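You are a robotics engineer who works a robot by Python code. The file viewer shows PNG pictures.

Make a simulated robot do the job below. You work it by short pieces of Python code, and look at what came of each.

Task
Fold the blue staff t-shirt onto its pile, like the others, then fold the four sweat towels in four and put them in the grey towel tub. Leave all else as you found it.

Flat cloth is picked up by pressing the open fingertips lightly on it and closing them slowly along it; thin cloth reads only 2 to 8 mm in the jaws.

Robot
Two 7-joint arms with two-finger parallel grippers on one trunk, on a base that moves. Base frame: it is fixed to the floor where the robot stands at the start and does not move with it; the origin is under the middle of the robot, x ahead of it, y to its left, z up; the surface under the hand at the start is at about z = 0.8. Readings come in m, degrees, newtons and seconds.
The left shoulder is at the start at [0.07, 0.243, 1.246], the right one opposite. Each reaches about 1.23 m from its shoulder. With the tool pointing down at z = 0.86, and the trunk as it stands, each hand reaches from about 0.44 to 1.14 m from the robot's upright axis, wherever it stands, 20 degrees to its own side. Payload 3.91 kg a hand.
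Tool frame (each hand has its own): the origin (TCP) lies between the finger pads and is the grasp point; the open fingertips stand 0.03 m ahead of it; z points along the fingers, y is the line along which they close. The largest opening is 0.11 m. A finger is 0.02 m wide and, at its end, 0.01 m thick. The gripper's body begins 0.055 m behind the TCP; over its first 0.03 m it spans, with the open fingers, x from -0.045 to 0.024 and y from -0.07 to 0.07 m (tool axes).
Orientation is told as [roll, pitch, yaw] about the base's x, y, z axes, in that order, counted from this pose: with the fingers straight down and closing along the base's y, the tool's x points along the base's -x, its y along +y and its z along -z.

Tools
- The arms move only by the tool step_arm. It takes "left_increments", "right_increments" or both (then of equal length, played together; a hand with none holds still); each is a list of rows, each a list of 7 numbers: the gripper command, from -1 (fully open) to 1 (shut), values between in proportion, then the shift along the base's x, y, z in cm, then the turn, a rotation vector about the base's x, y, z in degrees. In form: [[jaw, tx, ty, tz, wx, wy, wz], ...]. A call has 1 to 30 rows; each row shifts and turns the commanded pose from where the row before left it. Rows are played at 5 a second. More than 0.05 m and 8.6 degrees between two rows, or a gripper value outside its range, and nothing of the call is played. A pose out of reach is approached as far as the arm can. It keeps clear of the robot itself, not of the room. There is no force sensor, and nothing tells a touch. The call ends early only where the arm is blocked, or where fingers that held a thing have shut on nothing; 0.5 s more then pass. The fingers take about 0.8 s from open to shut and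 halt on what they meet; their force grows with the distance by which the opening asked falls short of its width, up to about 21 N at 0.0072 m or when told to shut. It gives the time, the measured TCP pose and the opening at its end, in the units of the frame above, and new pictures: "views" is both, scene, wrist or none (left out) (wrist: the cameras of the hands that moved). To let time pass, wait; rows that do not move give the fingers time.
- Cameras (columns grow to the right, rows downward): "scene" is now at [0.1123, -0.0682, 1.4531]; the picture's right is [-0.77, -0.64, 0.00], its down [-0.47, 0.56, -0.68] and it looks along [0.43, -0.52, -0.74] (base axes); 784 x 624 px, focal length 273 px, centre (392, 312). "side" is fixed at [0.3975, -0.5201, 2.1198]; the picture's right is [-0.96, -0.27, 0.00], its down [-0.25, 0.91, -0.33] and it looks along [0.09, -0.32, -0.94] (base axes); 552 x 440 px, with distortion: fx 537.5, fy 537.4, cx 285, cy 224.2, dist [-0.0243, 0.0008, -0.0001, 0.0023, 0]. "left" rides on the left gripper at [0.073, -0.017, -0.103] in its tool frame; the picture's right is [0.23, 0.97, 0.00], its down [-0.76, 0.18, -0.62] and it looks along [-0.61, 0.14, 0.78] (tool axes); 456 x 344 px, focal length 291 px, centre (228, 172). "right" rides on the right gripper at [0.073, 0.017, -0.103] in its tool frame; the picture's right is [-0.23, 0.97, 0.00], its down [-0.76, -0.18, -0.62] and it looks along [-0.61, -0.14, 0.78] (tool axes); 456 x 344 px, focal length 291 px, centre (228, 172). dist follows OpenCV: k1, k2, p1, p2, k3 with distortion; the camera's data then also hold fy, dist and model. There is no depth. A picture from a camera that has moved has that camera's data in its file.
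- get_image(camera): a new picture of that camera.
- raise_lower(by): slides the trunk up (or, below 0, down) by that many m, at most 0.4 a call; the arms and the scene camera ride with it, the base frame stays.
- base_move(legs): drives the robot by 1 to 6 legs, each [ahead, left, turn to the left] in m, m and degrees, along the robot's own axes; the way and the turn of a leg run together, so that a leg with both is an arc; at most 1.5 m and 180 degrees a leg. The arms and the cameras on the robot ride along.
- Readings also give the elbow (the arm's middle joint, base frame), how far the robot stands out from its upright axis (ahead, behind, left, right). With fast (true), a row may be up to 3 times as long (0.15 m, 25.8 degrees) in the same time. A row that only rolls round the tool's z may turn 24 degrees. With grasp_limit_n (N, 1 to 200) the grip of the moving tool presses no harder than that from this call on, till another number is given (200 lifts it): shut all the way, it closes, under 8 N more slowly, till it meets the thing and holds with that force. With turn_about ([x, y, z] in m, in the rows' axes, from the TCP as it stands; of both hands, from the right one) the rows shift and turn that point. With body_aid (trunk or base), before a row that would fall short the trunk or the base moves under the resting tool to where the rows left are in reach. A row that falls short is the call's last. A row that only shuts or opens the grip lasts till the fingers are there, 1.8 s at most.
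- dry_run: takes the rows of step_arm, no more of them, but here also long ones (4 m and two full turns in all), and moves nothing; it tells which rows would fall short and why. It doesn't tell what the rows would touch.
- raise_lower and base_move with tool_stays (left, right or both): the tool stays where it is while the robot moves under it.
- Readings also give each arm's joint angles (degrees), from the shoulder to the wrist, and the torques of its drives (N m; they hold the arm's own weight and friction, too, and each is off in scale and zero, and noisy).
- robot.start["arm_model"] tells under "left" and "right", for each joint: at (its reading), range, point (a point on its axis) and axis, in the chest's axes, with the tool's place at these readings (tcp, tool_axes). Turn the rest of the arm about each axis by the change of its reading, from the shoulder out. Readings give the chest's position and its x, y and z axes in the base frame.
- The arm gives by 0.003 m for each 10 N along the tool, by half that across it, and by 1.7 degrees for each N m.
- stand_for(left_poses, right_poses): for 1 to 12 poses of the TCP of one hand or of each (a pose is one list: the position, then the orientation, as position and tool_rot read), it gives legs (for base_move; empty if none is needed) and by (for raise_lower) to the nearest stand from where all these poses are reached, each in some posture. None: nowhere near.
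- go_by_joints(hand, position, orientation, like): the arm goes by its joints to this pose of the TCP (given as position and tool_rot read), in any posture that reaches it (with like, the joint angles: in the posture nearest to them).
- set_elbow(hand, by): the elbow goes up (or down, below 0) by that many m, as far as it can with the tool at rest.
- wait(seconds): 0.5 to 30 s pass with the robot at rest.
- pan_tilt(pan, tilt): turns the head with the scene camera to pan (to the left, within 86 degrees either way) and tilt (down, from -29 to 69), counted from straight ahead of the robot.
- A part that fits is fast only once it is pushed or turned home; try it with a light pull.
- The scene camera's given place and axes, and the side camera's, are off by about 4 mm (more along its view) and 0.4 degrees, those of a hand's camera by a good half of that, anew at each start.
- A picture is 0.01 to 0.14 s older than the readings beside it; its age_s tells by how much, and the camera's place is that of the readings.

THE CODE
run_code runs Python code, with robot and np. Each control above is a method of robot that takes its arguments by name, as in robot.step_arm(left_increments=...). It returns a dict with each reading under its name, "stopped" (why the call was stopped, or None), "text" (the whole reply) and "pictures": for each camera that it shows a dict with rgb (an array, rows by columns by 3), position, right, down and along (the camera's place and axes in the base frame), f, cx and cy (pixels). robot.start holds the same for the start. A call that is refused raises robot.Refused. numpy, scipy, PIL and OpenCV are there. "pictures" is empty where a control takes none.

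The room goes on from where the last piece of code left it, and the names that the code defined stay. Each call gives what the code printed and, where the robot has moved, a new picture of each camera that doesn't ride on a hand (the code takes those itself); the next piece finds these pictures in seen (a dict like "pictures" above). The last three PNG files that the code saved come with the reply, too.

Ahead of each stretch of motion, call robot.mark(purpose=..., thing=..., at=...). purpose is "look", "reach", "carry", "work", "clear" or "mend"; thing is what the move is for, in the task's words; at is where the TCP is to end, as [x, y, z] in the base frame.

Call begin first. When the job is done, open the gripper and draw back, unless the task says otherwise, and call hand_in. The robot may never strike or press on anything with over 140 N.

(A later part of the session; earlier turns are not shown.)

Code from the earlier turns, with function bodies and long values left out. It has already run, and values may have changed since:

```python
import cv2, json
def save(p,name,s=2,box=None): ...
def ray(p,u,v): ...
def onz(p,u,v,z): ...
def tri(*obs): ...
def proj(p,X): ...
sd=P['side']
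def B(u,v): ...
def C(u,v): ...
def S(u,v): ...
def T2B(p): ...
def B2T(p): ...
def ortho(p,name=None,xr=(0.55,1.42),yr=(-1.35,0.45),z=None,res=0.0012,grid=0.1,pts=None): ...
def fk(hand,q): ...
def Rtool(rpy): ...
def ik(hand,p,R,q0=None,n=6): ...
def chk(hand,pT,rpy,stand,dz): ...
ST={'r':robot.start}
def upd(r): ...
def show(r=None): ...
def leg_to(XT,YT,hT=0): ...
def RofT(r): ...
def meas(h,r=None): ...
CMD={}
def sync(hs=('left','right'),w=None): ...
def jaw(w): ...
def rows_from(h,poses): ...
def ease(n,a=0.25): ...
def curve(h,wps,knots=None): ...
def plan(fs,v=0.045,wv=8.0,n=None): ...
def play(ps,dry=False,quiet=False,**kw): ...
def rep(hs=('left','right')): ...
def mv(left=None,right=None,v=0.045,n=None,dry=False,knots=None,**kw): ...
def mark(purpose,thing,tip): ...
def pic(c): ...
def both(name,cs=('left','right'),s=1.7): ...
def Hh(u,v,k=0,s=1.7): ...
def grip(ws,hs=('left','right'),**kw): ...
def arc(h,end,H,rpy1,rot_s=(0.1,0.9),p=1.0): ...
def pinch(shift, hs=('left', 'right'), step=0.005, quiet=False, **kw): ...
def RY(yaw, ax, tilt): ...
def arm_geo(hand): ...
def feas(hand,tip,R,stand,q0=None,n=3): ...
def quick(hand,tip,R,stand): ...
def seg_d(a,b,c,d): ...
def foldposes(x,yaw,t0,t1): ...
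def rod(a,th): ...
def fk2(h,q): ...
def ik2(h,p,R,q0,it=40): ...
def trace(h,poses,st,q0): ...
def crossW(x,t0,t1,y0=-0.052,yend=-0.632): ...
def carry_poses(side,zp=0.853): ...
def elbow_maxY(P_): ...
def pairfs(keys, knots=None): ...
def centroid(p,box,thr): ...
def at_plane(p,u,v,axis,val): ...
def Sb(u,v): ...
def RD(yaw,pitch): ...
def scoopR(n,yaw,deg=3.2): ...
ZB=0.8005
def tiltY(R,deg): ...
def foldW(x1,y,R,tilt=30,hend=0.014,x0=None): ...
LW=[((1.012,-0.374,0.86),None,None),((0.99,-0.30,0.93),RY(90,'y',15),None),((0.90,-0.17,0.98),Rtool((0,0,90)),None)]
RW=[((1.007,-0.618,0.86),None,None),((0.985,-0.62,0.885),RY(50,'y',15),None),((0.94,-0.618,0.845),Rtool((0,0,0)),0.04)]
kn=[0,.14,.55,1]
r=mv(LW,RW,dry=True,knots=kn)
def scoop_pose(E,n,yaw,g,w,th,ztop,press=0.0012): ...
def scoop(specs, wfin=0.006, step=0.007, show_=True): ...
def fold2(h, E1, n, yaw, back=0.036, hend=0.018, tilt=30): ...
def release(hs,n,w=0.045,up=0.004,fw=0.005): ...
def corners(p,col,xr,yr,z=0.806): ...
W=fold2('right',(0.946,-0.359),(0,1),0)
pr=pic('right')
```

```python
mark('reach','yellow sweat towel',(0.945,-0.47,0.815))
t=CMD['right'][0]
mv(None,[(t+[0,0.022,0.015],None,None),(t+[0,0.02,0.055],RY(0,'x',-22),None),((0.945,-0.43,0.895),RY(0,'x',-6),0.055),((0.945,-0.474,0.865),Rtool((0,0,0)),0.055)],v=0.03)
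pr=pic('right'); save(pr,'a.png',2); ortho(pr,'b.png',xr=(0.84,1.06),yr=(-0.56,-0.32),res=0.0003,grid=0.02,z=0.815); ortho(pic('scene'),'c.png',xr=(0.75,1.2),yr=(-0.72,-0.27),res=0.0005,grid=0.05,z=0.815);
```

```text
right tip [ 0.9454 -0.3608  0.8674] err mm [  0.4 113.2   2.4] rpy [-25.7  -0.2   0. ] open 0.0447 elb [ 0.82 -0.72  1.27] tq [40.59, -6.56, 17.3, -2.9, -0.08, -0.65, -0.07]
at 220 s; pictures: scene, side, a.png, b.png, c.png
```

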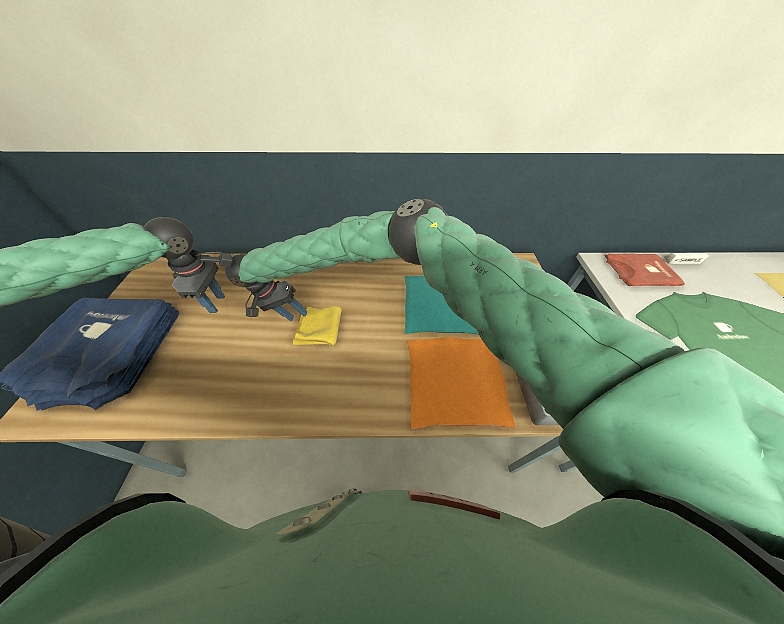

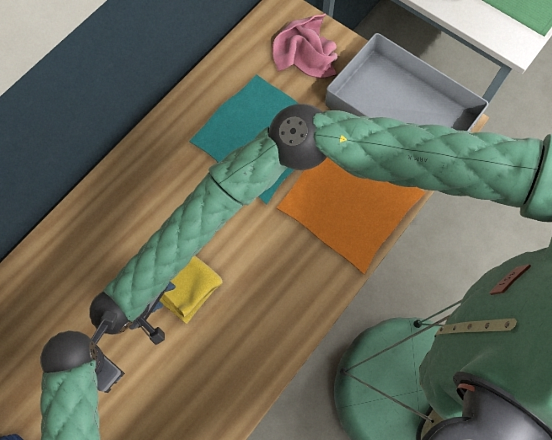

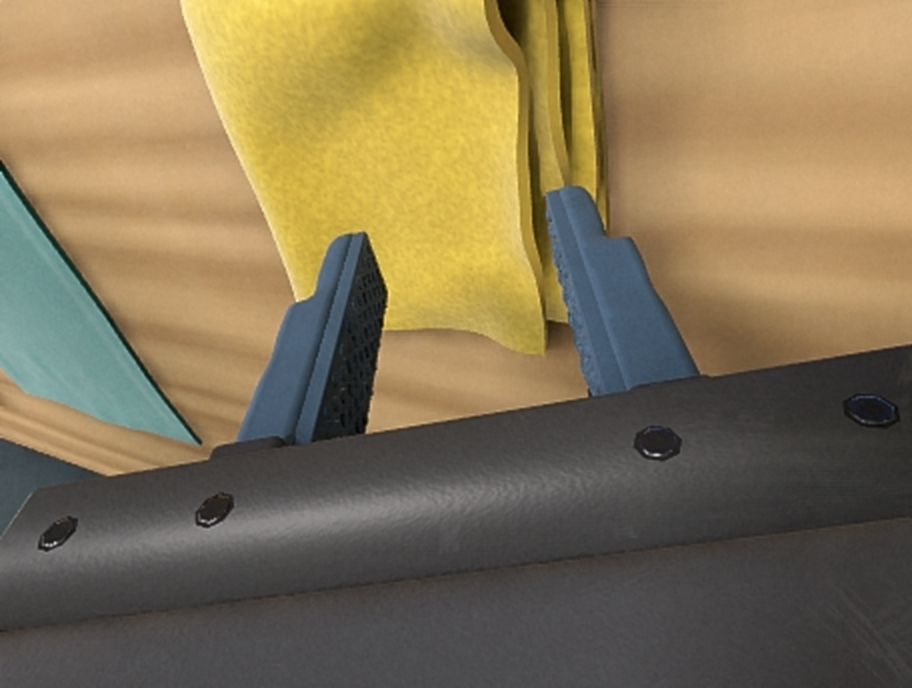

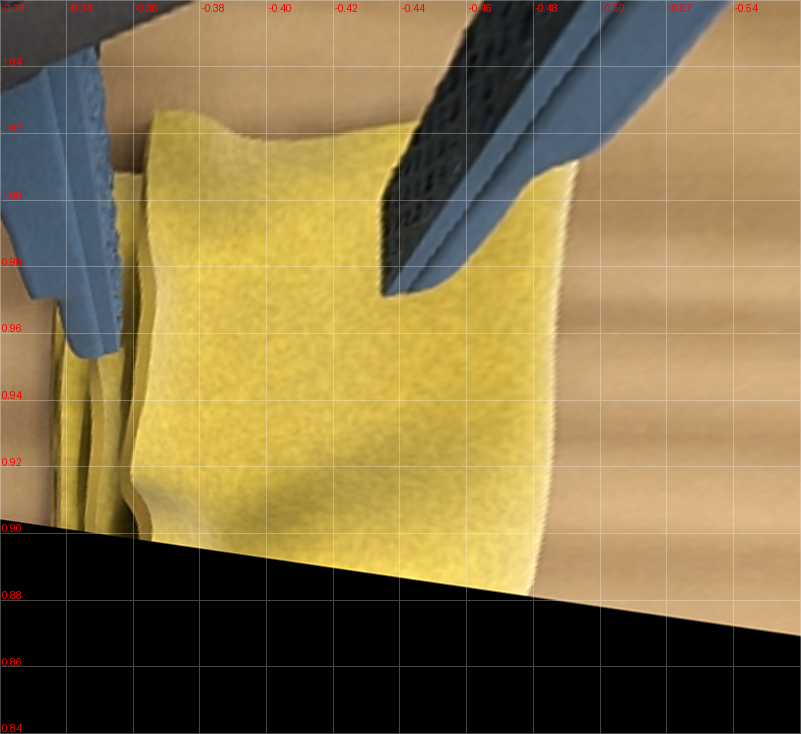

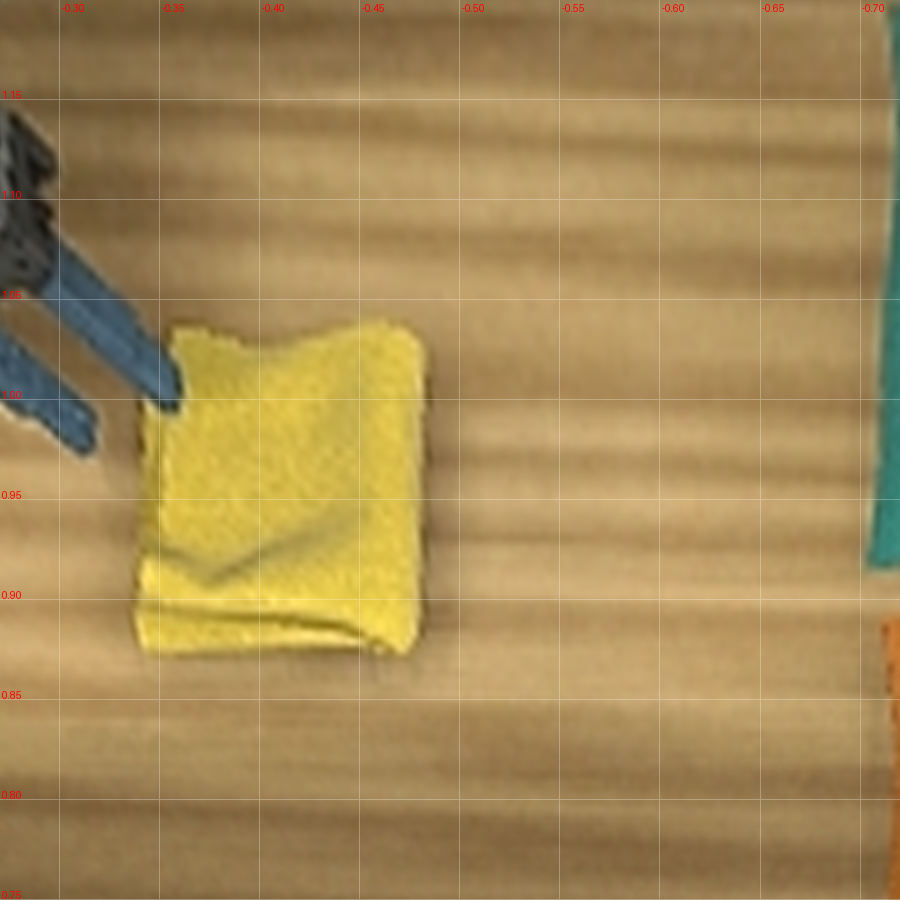

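```python
print(ST['r']['text'][:400])
_play=play
def play(ps,dry=False,quiet=False,**kw):
    if dry: return _play(ps,dry=True)
    n=len(next(iter(ps.values())))
    for i in range(0,n,30):
        r=_play({h:ps[h][i:i+30] for h in ps},quiet=True,**kw)
        bad=[h for h in ps if np.linalg.norm(meas(h)[0]-CMD[h][0])>0.009]
        if bad or r['stopped']:
            print('SHORT',r['text'][:500]); rep(ps.keys()); sync(tuple(ps.keys())); raise RuntimeError('move fell short')
    if not quiet: rep(ps.keys())
    return r
def go(left=None,right=None,**kw):
    fs={h:curve(h,w,kw.get('knots')) for h,w in(('left',left),('right',right)) if w}
    ps=plan(fs,v=kw.get('v',0.045)); n=len(next(iter(ps.values())))
    rows={h+'_increments':rows_from(h,ps[h] if n<=30 else [ps[h][i] for i in np.linspace(0,n-1,30).round().astype(int)]) for h in ps}
    t=robot.dry_run(**rows)['text']
    if 'every row' not in t: raise RuntimeError(t)
    return play(ps,quiet=kw.get('quiet',False))
sync(('right',)); CMD['right'][2]=0.045
go(None,[((0.945,-0.42,0.885),RY(0,'x',-10),0.052),((0.945,-0.468,0.865),Rtool((0,0,0)),0.055)],v=0.03)
pr=pic('right'); save(pr,'a.png',2); ortho(pr,'b.png',xr=(0.84,1.06),yr=(-0.56,-0.32),res=0.0003,grid=0.02,z=0.815);
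x,e=tri((pic('side'),*S(1326,492)),(pic('scene'),538.5,414.5)); print(B2T(x),e)
save(pic('scene'),'c.png',6,(480,280,660,440))
```

```text
clock: 220.1
left_position: [0.7638, -0.5062, 1.0103]
left_tool_rot: [0.2, -0.1, 67.3]
left_opening: 0.0423
left_joint angles: [77.7, 76.1, -93.2, 113.3, 80.6, -77.3, 128.8]
left_joint torques: [28.62, 5.61, 19.08, -0.21, 0.0, 0.09, 0.37]
left_elbow: [0.486, -0.1, 1.325]
right_position: [0.7384, -0.685, 0.8944]
right_tool_rot: [-25.7, -0.2, -22.6]
right_opening: 0.0447
right_joint angles: [80.8, -
right tip [ 0.9446 -0.4682  0.8643] err mm [-0.4 -0.2 -0.7] rpy [-0.4  0.   0.4] open 0.0548 elb [ 0.85 -0.93  1.26] tq [43.25, -1.53, 22.24, 0.44, 0.07, -0.2, -0.11]
[ 0.6211346  -1.02935073  0.89241278] [0.0075, 0.0075]
at 222 s; pictures: scene, side, a.png, b.png, c.png
```

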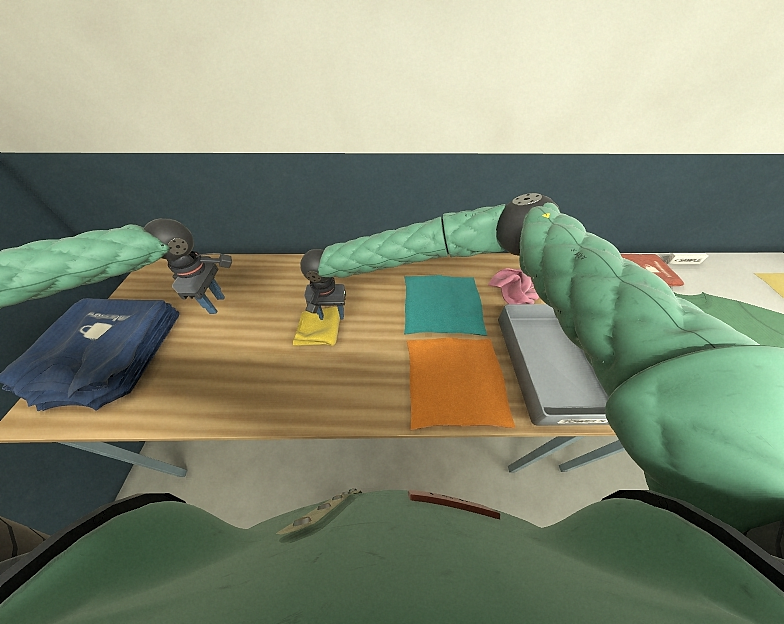

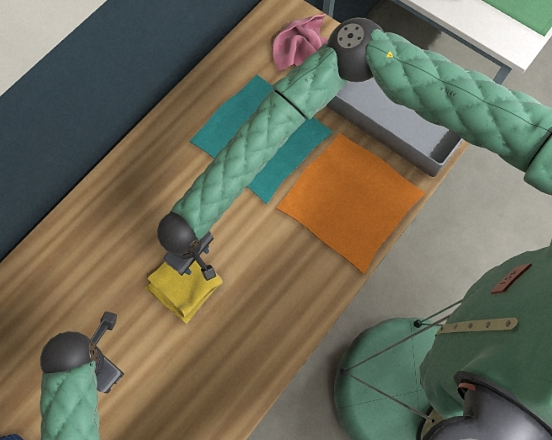

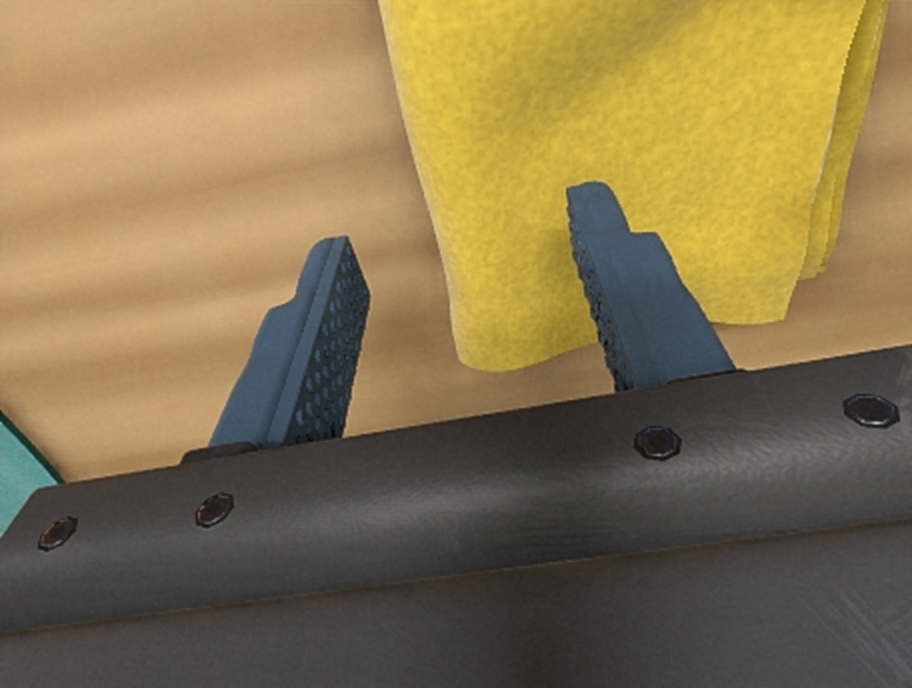

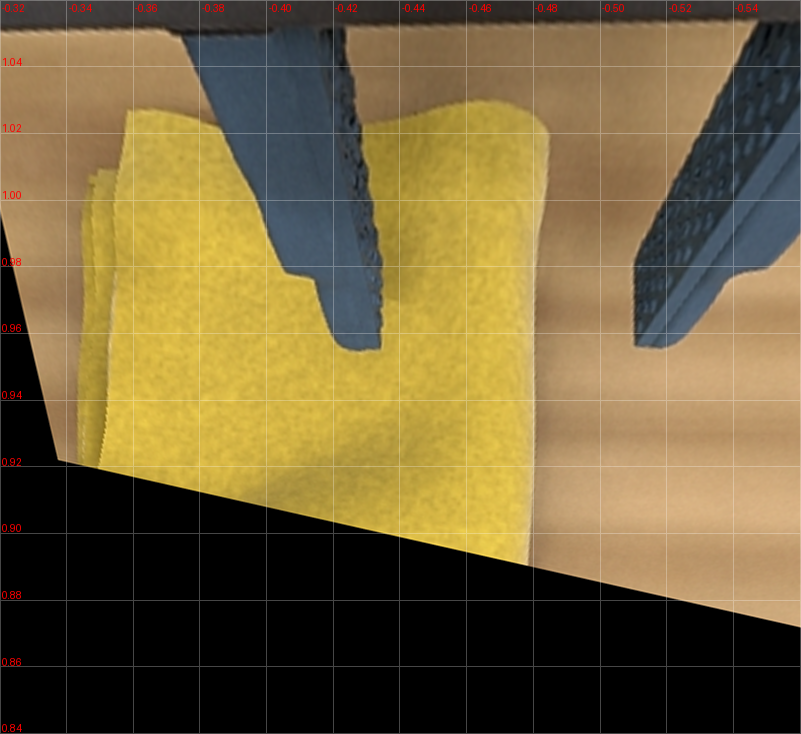

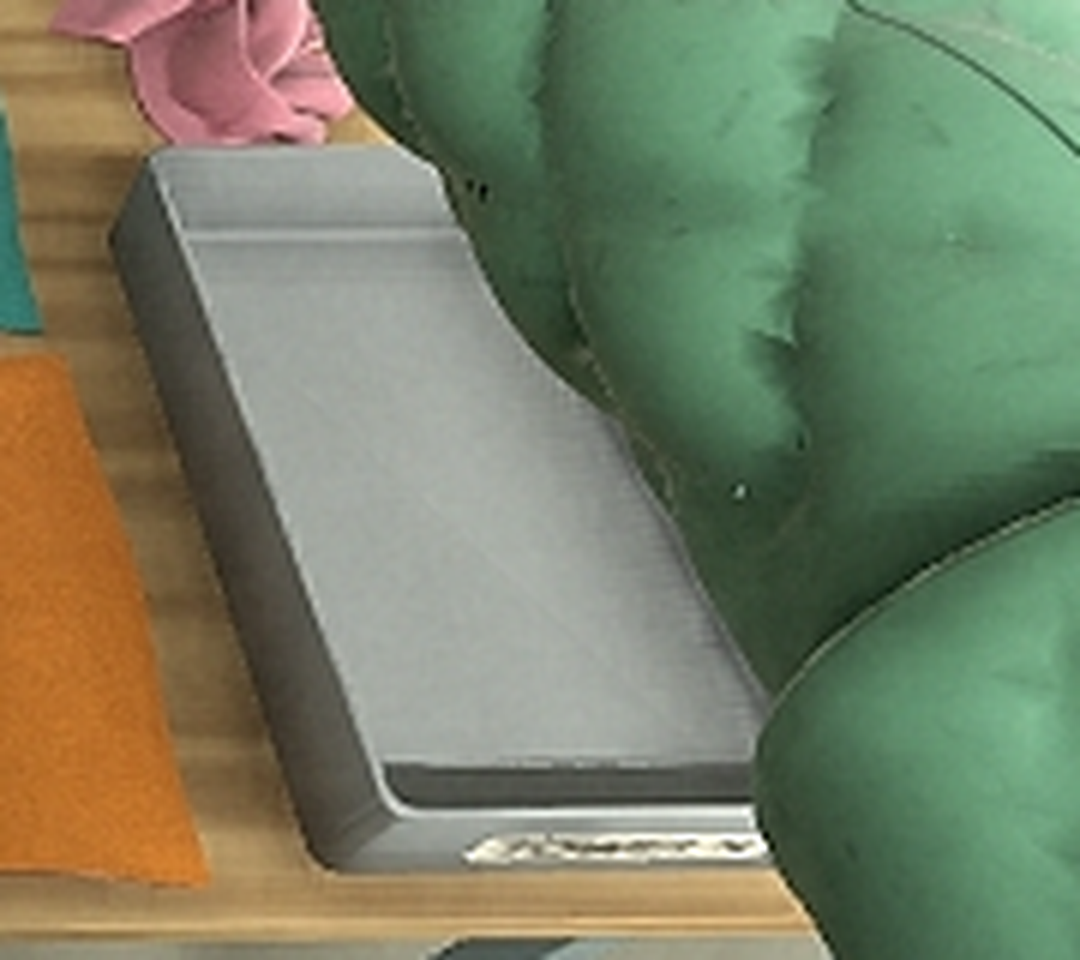

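```python
s=pic('scene')
for a,b in(((1326,492),(392,808)),((985,268),(153,155))):
    x,e=tri((sd,*S(*a)),(s,480+b[0]/6-.5,280+b[1]/6-.5)); print(B2T(x).round(3),e)
for a in((1465,312),(1131,100)): print(B2T(onz(sd,*S(*a),x[2])).round(3))
mark('work','yellow sweat towel',(0.945,-0.452,0.812))
scoop({'right':dict(E=(0.944,-0.481),n=(0,1),yaw=0,g=0.036,gap=0.012,ztop=0.8138,th0=10,th1=12,wfin=0.013)})
pr=pic('right'); save(pr,'a.png',2)
```

```text
[ 0.622 -1.042  0.885] [0.0005, 0.0005]
[ 0.981 -1.042  0.884] [0.001, 0.001]
[ 0.62  -1.268  0.884]
[ 0.983 -1.274  0.884]
right give mm 1.4
right tip [ 0.9451 -0.4521  0.8133] err mm [ 0.7 -1.   1.3] rpy [12.2  0.3  0.4] open 0.011 elb [ 0.84 -0.96  1.21] tq [40.02, -2.95, 19.53, 0.93, -0.39, 0.16, 0.05]
at 225 s; pictures: scene, side, a.png
```

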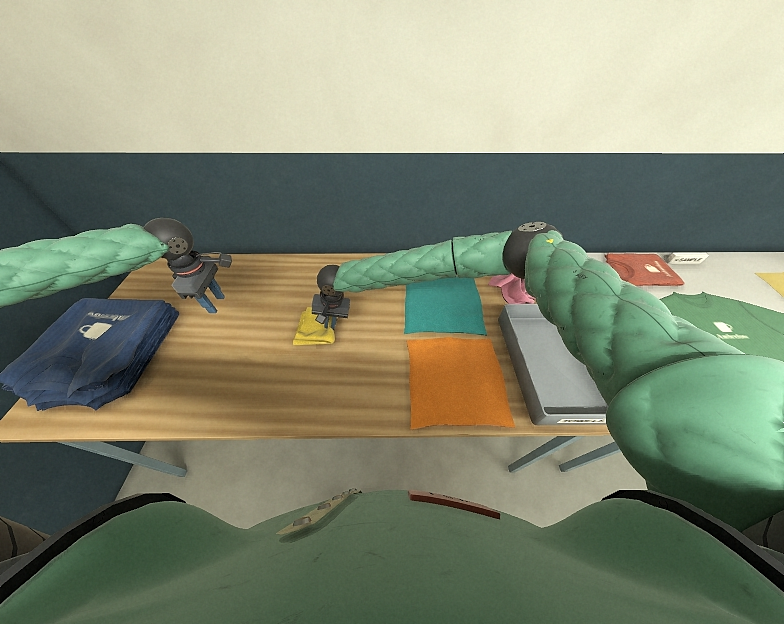

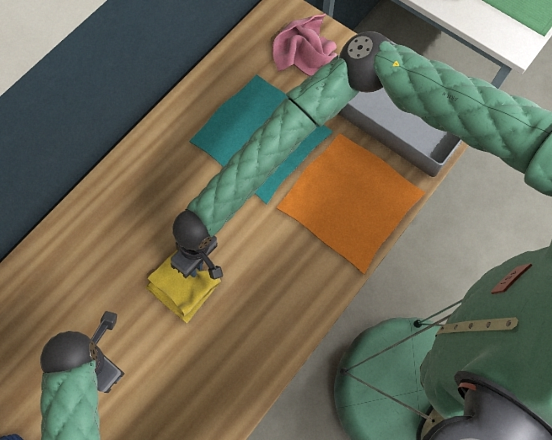

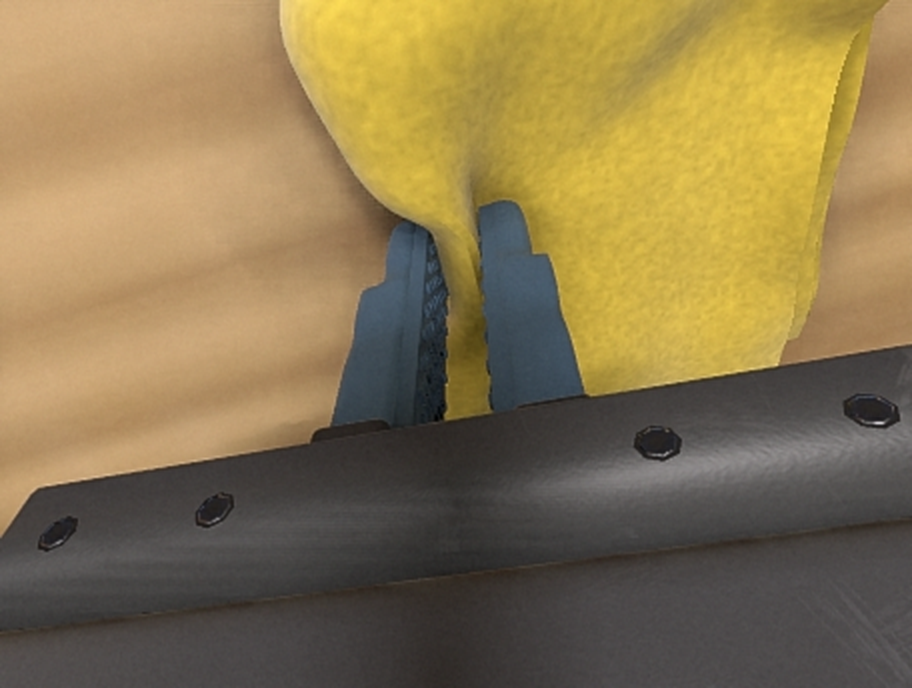

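```python
mark('carry','yellow sweat towel',(0.885,-1.19,0.825))
go(None,[((0.944,-0.47,0.90),RY(0,'x',18),None),((0.93,-0.62,0.975),RY(0,'x',25),None),((0.895,-0.92,1.0),RY(0,'x',25),None),((0.885,-1.07,0.995),RY(0,'x',22),None)],v=0.045)
pr=pic('right'); save(pr,'a.png',2); save(pic('scene'),'b.png',6,(460,230,640,420))
```

```text
right tip [ 0.8855 -1.0705  0.9955] err mm [ 0.5 -0.5  0.5] rpy [22.2  0.1  0.1] open 0.0099 elb [ 0.48 -1.42  1.34] tq [21.86, 5.29, 21.55, 0.09, 0.24, -0.06, -0.01]
at 231 s; pictures: scene, side, a.png, b.png
```

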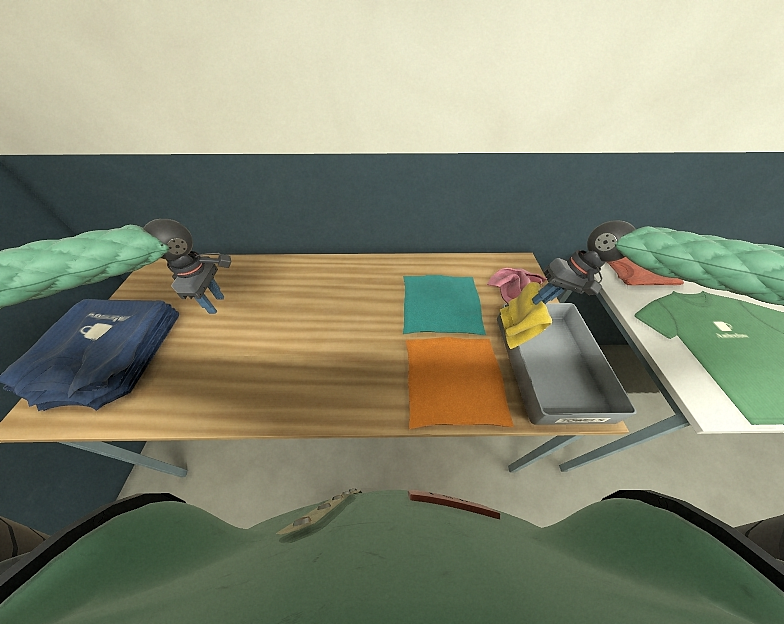

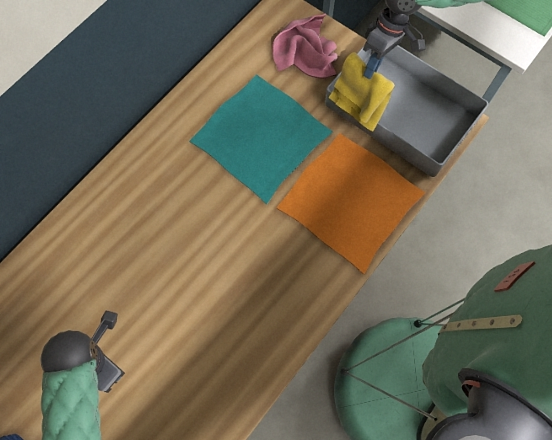

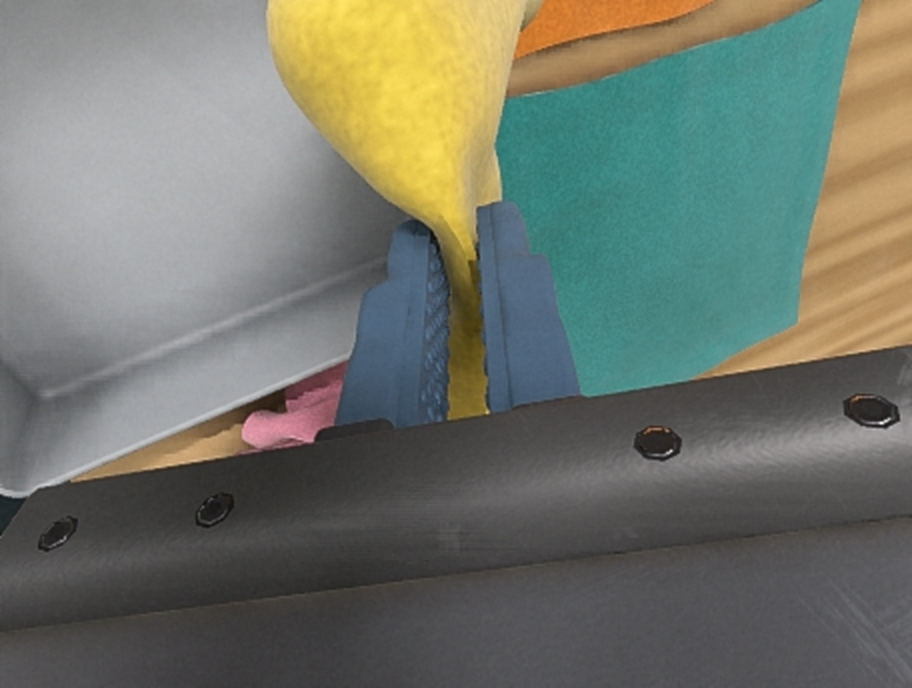

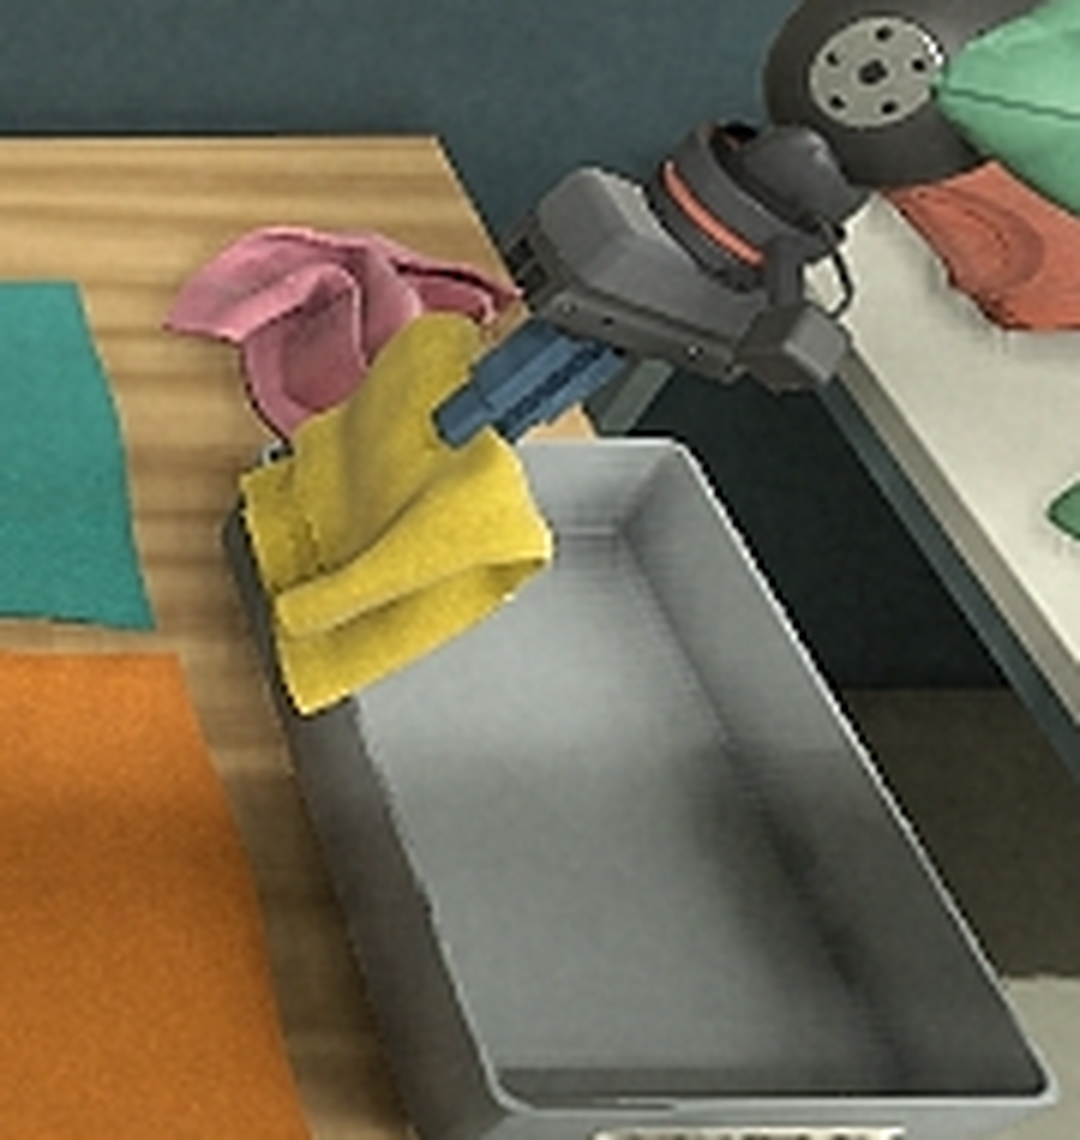

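```python
go(None,[((0.885,-1.13,0.965),RY(0,'x',22),None),((0.885,-1.15,0.90),RY(0,'x',20),None),((0.885,-1.172,0.853),RY(0,'x',14),None),((0.885,-1.188,0.828),RY(0,'x',9),None)],v=0.026)
pr=pic('right'); save(pr,'a.png',2)
mark('clear','yellow sweat towel',(0.885,-1.19,0.95))
release(('right',),(0,-1),w=0.05,up=0.006,fw=0.005)
pr=pic('right'); save(pr,'b.png',2)
go(None,[((0.885,-1.203,0.885),None,None),((0.88,-1.17,0.96),RY(10,'x',4),None)],v=0.035)
save(np.hstack([cv2.resize(pic('right')['rgb'],None,fx=1.5,fy=1.5)[:516],cv2.resize(pic('scene')['rgb'][270:442,480:652],None,fx=3,fy=3)]),'c.png',1.2)
```

```text
right tip [ 0.8852 -1.1886  0.8288] err mm [ 0.2 -0.6  0.8] rpy [9.1 0.3 0. ] open 0.0101 elb [ 0.49 -1.42  1.3 ] tq [20.88, 12.32, 18.21, 0.28, -0.05, -0.25, -0.19]
right tip [ 0.8798 -1.17    0.9601] err mm [-0.2 -0.   0.1] rpy [ 3.8 -0.5 10.2] open 0.0505 elb [ 0.46 -1.43  1.34] tq [20.49, 7.17, 20.68, 0.48, 0.01, -0.06, -0.03]
at 236 s; pictures: scene, side, a.png, b.png, c.png
```

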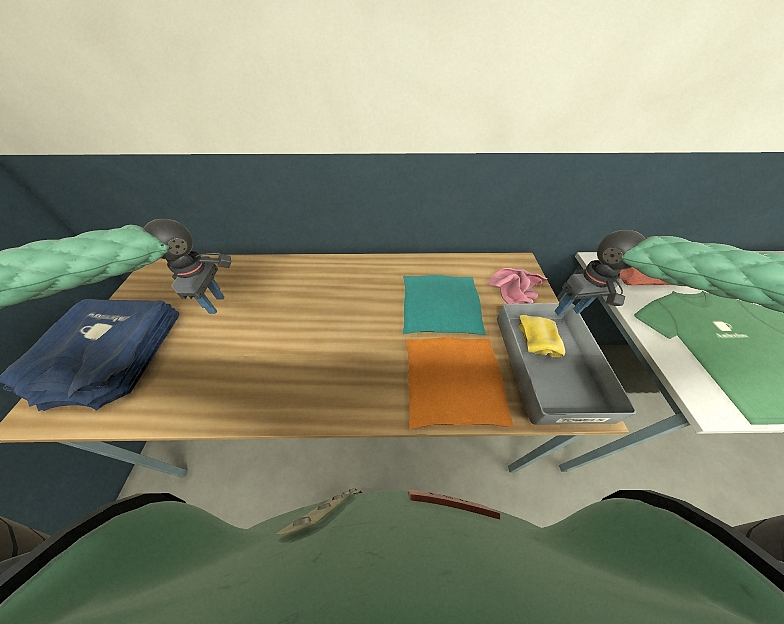

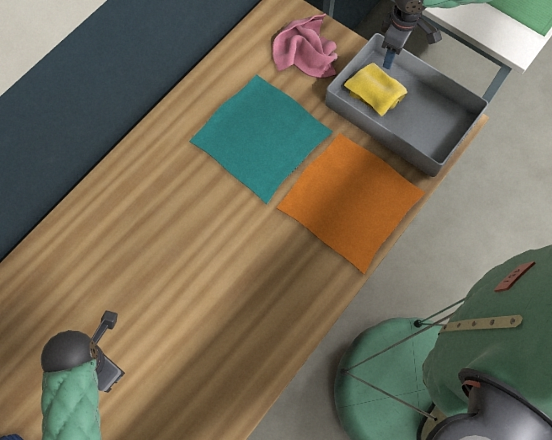

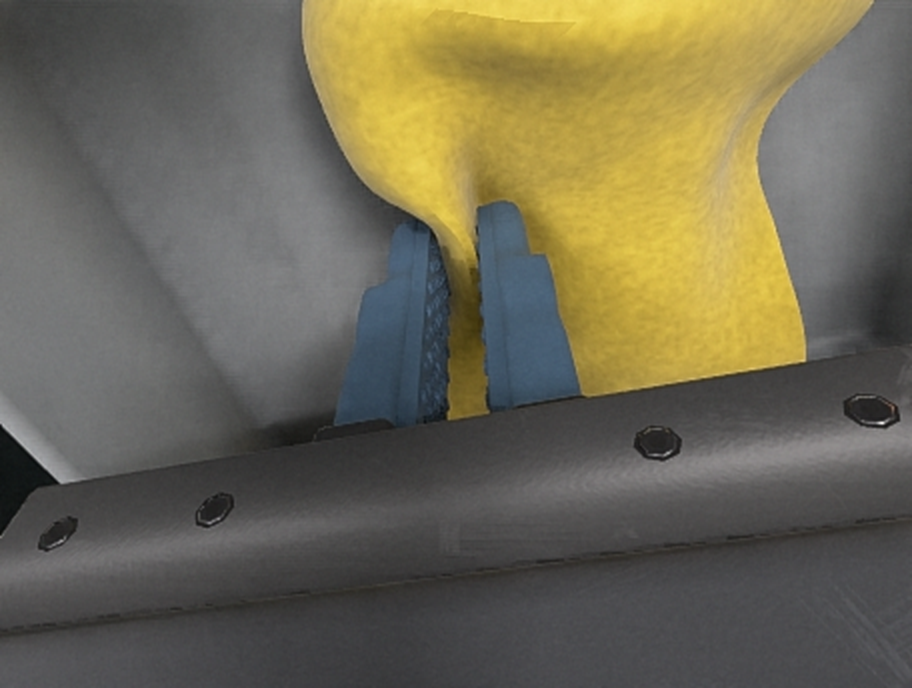

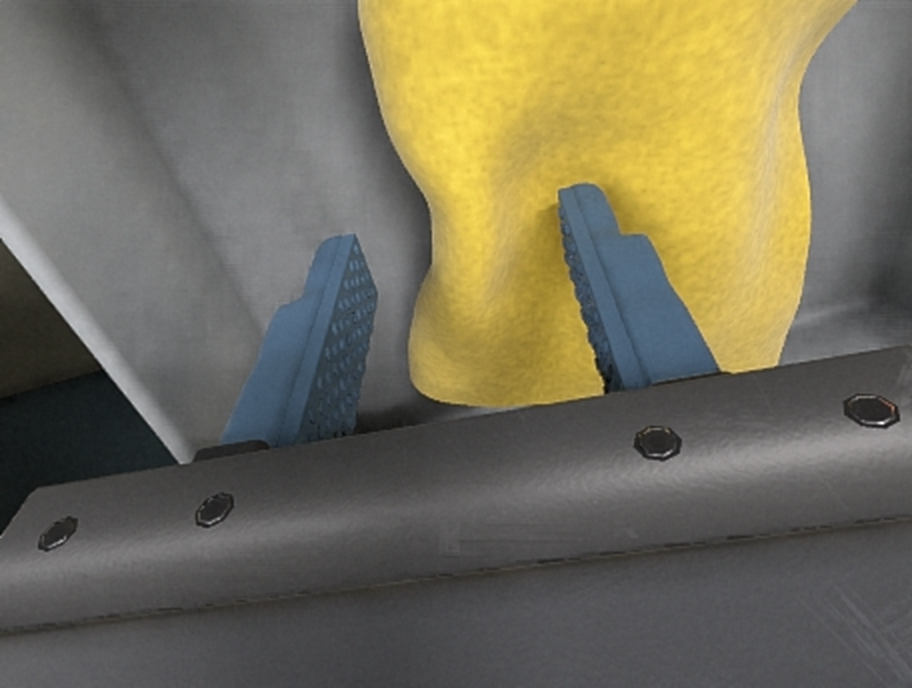

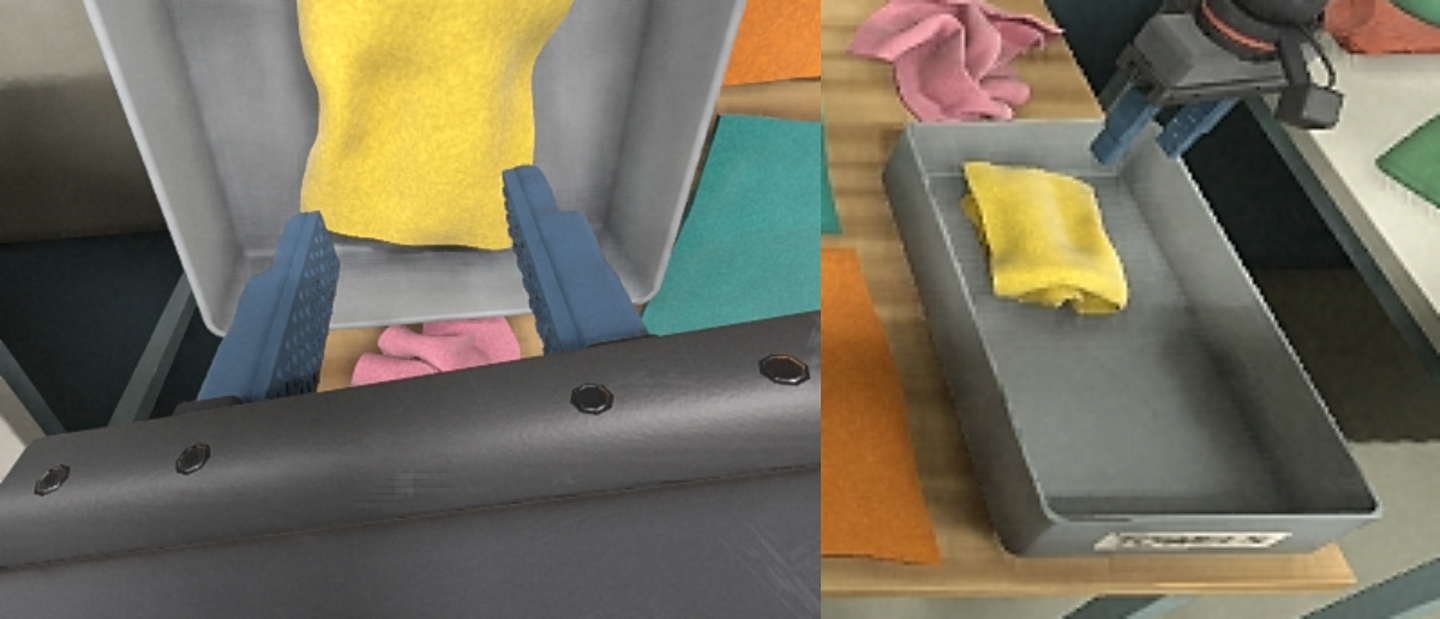

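```python
def avg(c,n=4):
    ps=[pic(c) for _ in range(n)]; p=dict(ps[0]); p['rgb']=np.mean([q['rgb'] for q in ps],0).astype(np.uint8); return p
sdp=avg('side'); s=avg('scene'); pr=pic('right')
save(sdp,'a.png',10,(320,40,440,140)); save(s,'b.png',12,(500,300,590,375))
ortho(pr,'c.png',xr=(0.78,1.0),yr=(-1.28,-1.04),res=0.0003,grid=0.02,z=0.83);
```

```text
at 236 s; pictures: a.png, b.png, c.png
```

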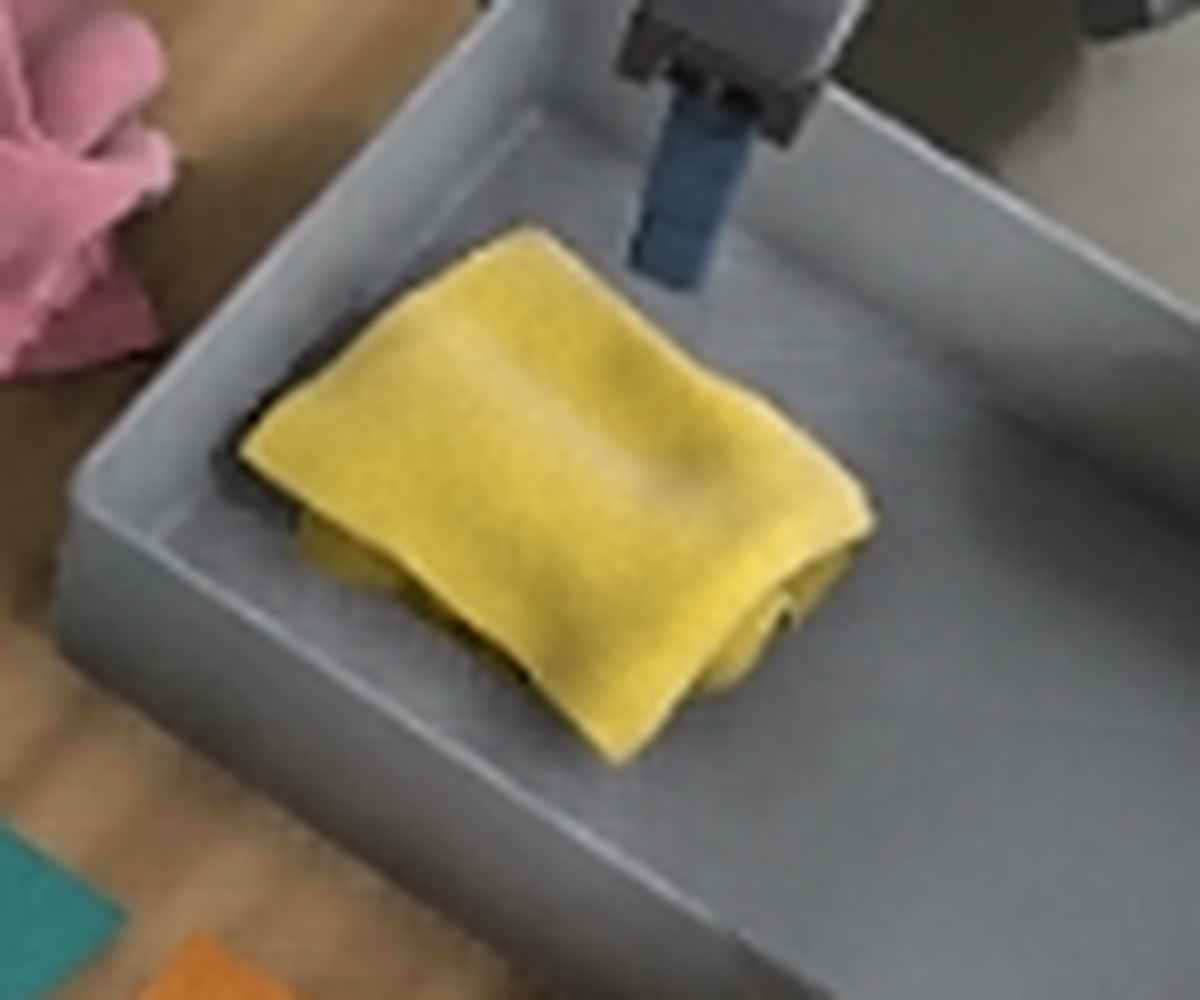

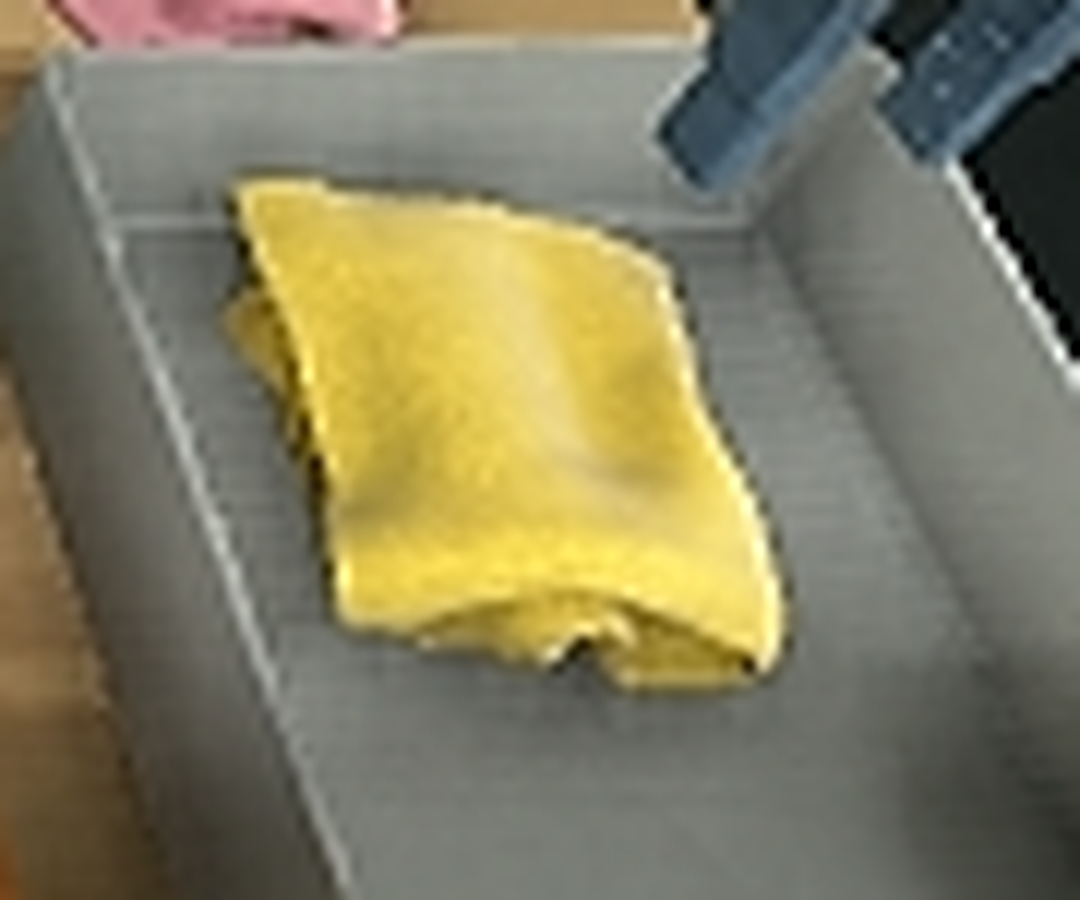

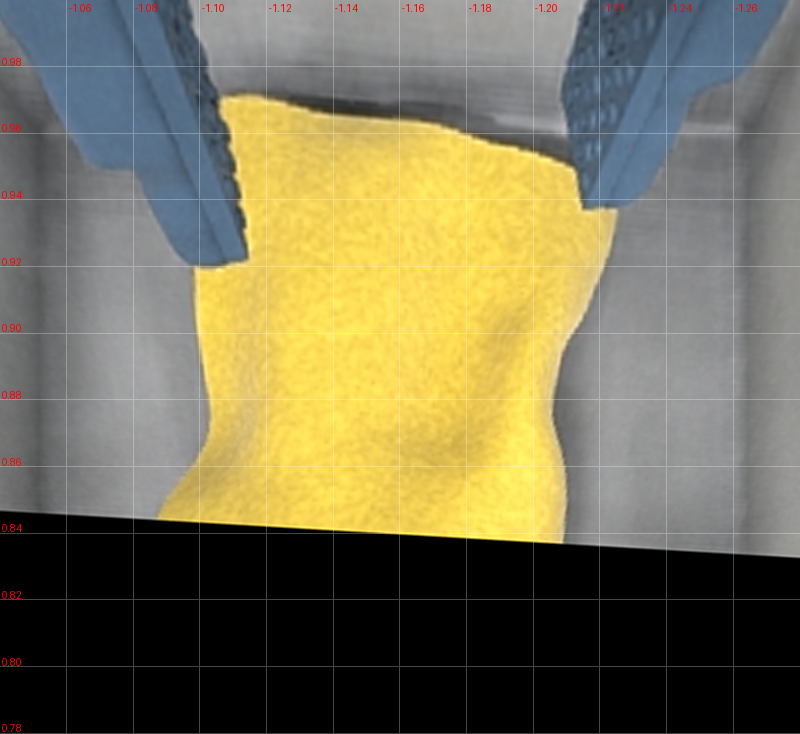

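```python
mark('mend','yellow sweat towel',(0.88,-1.225,0.818))
go(None,[((0.878,-1.188,0.87),Rtool((0,0,0)),0.0),((0.878,-1.19,0.83),None,0.0),((0.878,-1.19,0.8165),None,0.0)],v=0.03)
pr=pic('right'); save(pr,'a.png',2); save(avg('scene',2),'b.png',12,(500,300,590,375))
```

```text
right tip [ 0.8783 -1.1895  0.8181] err mm [0.3 0.5 1.6] rpy [0.1 0.1 0.2] open 0.0 elb [ 0.5  -1.41  1.3 ] tq [18.2, 10.48, 15.83, -0.66, -0.31, 0.02, -0.08]
at 239 s; pictures: scene, side, a.png, b.png
```

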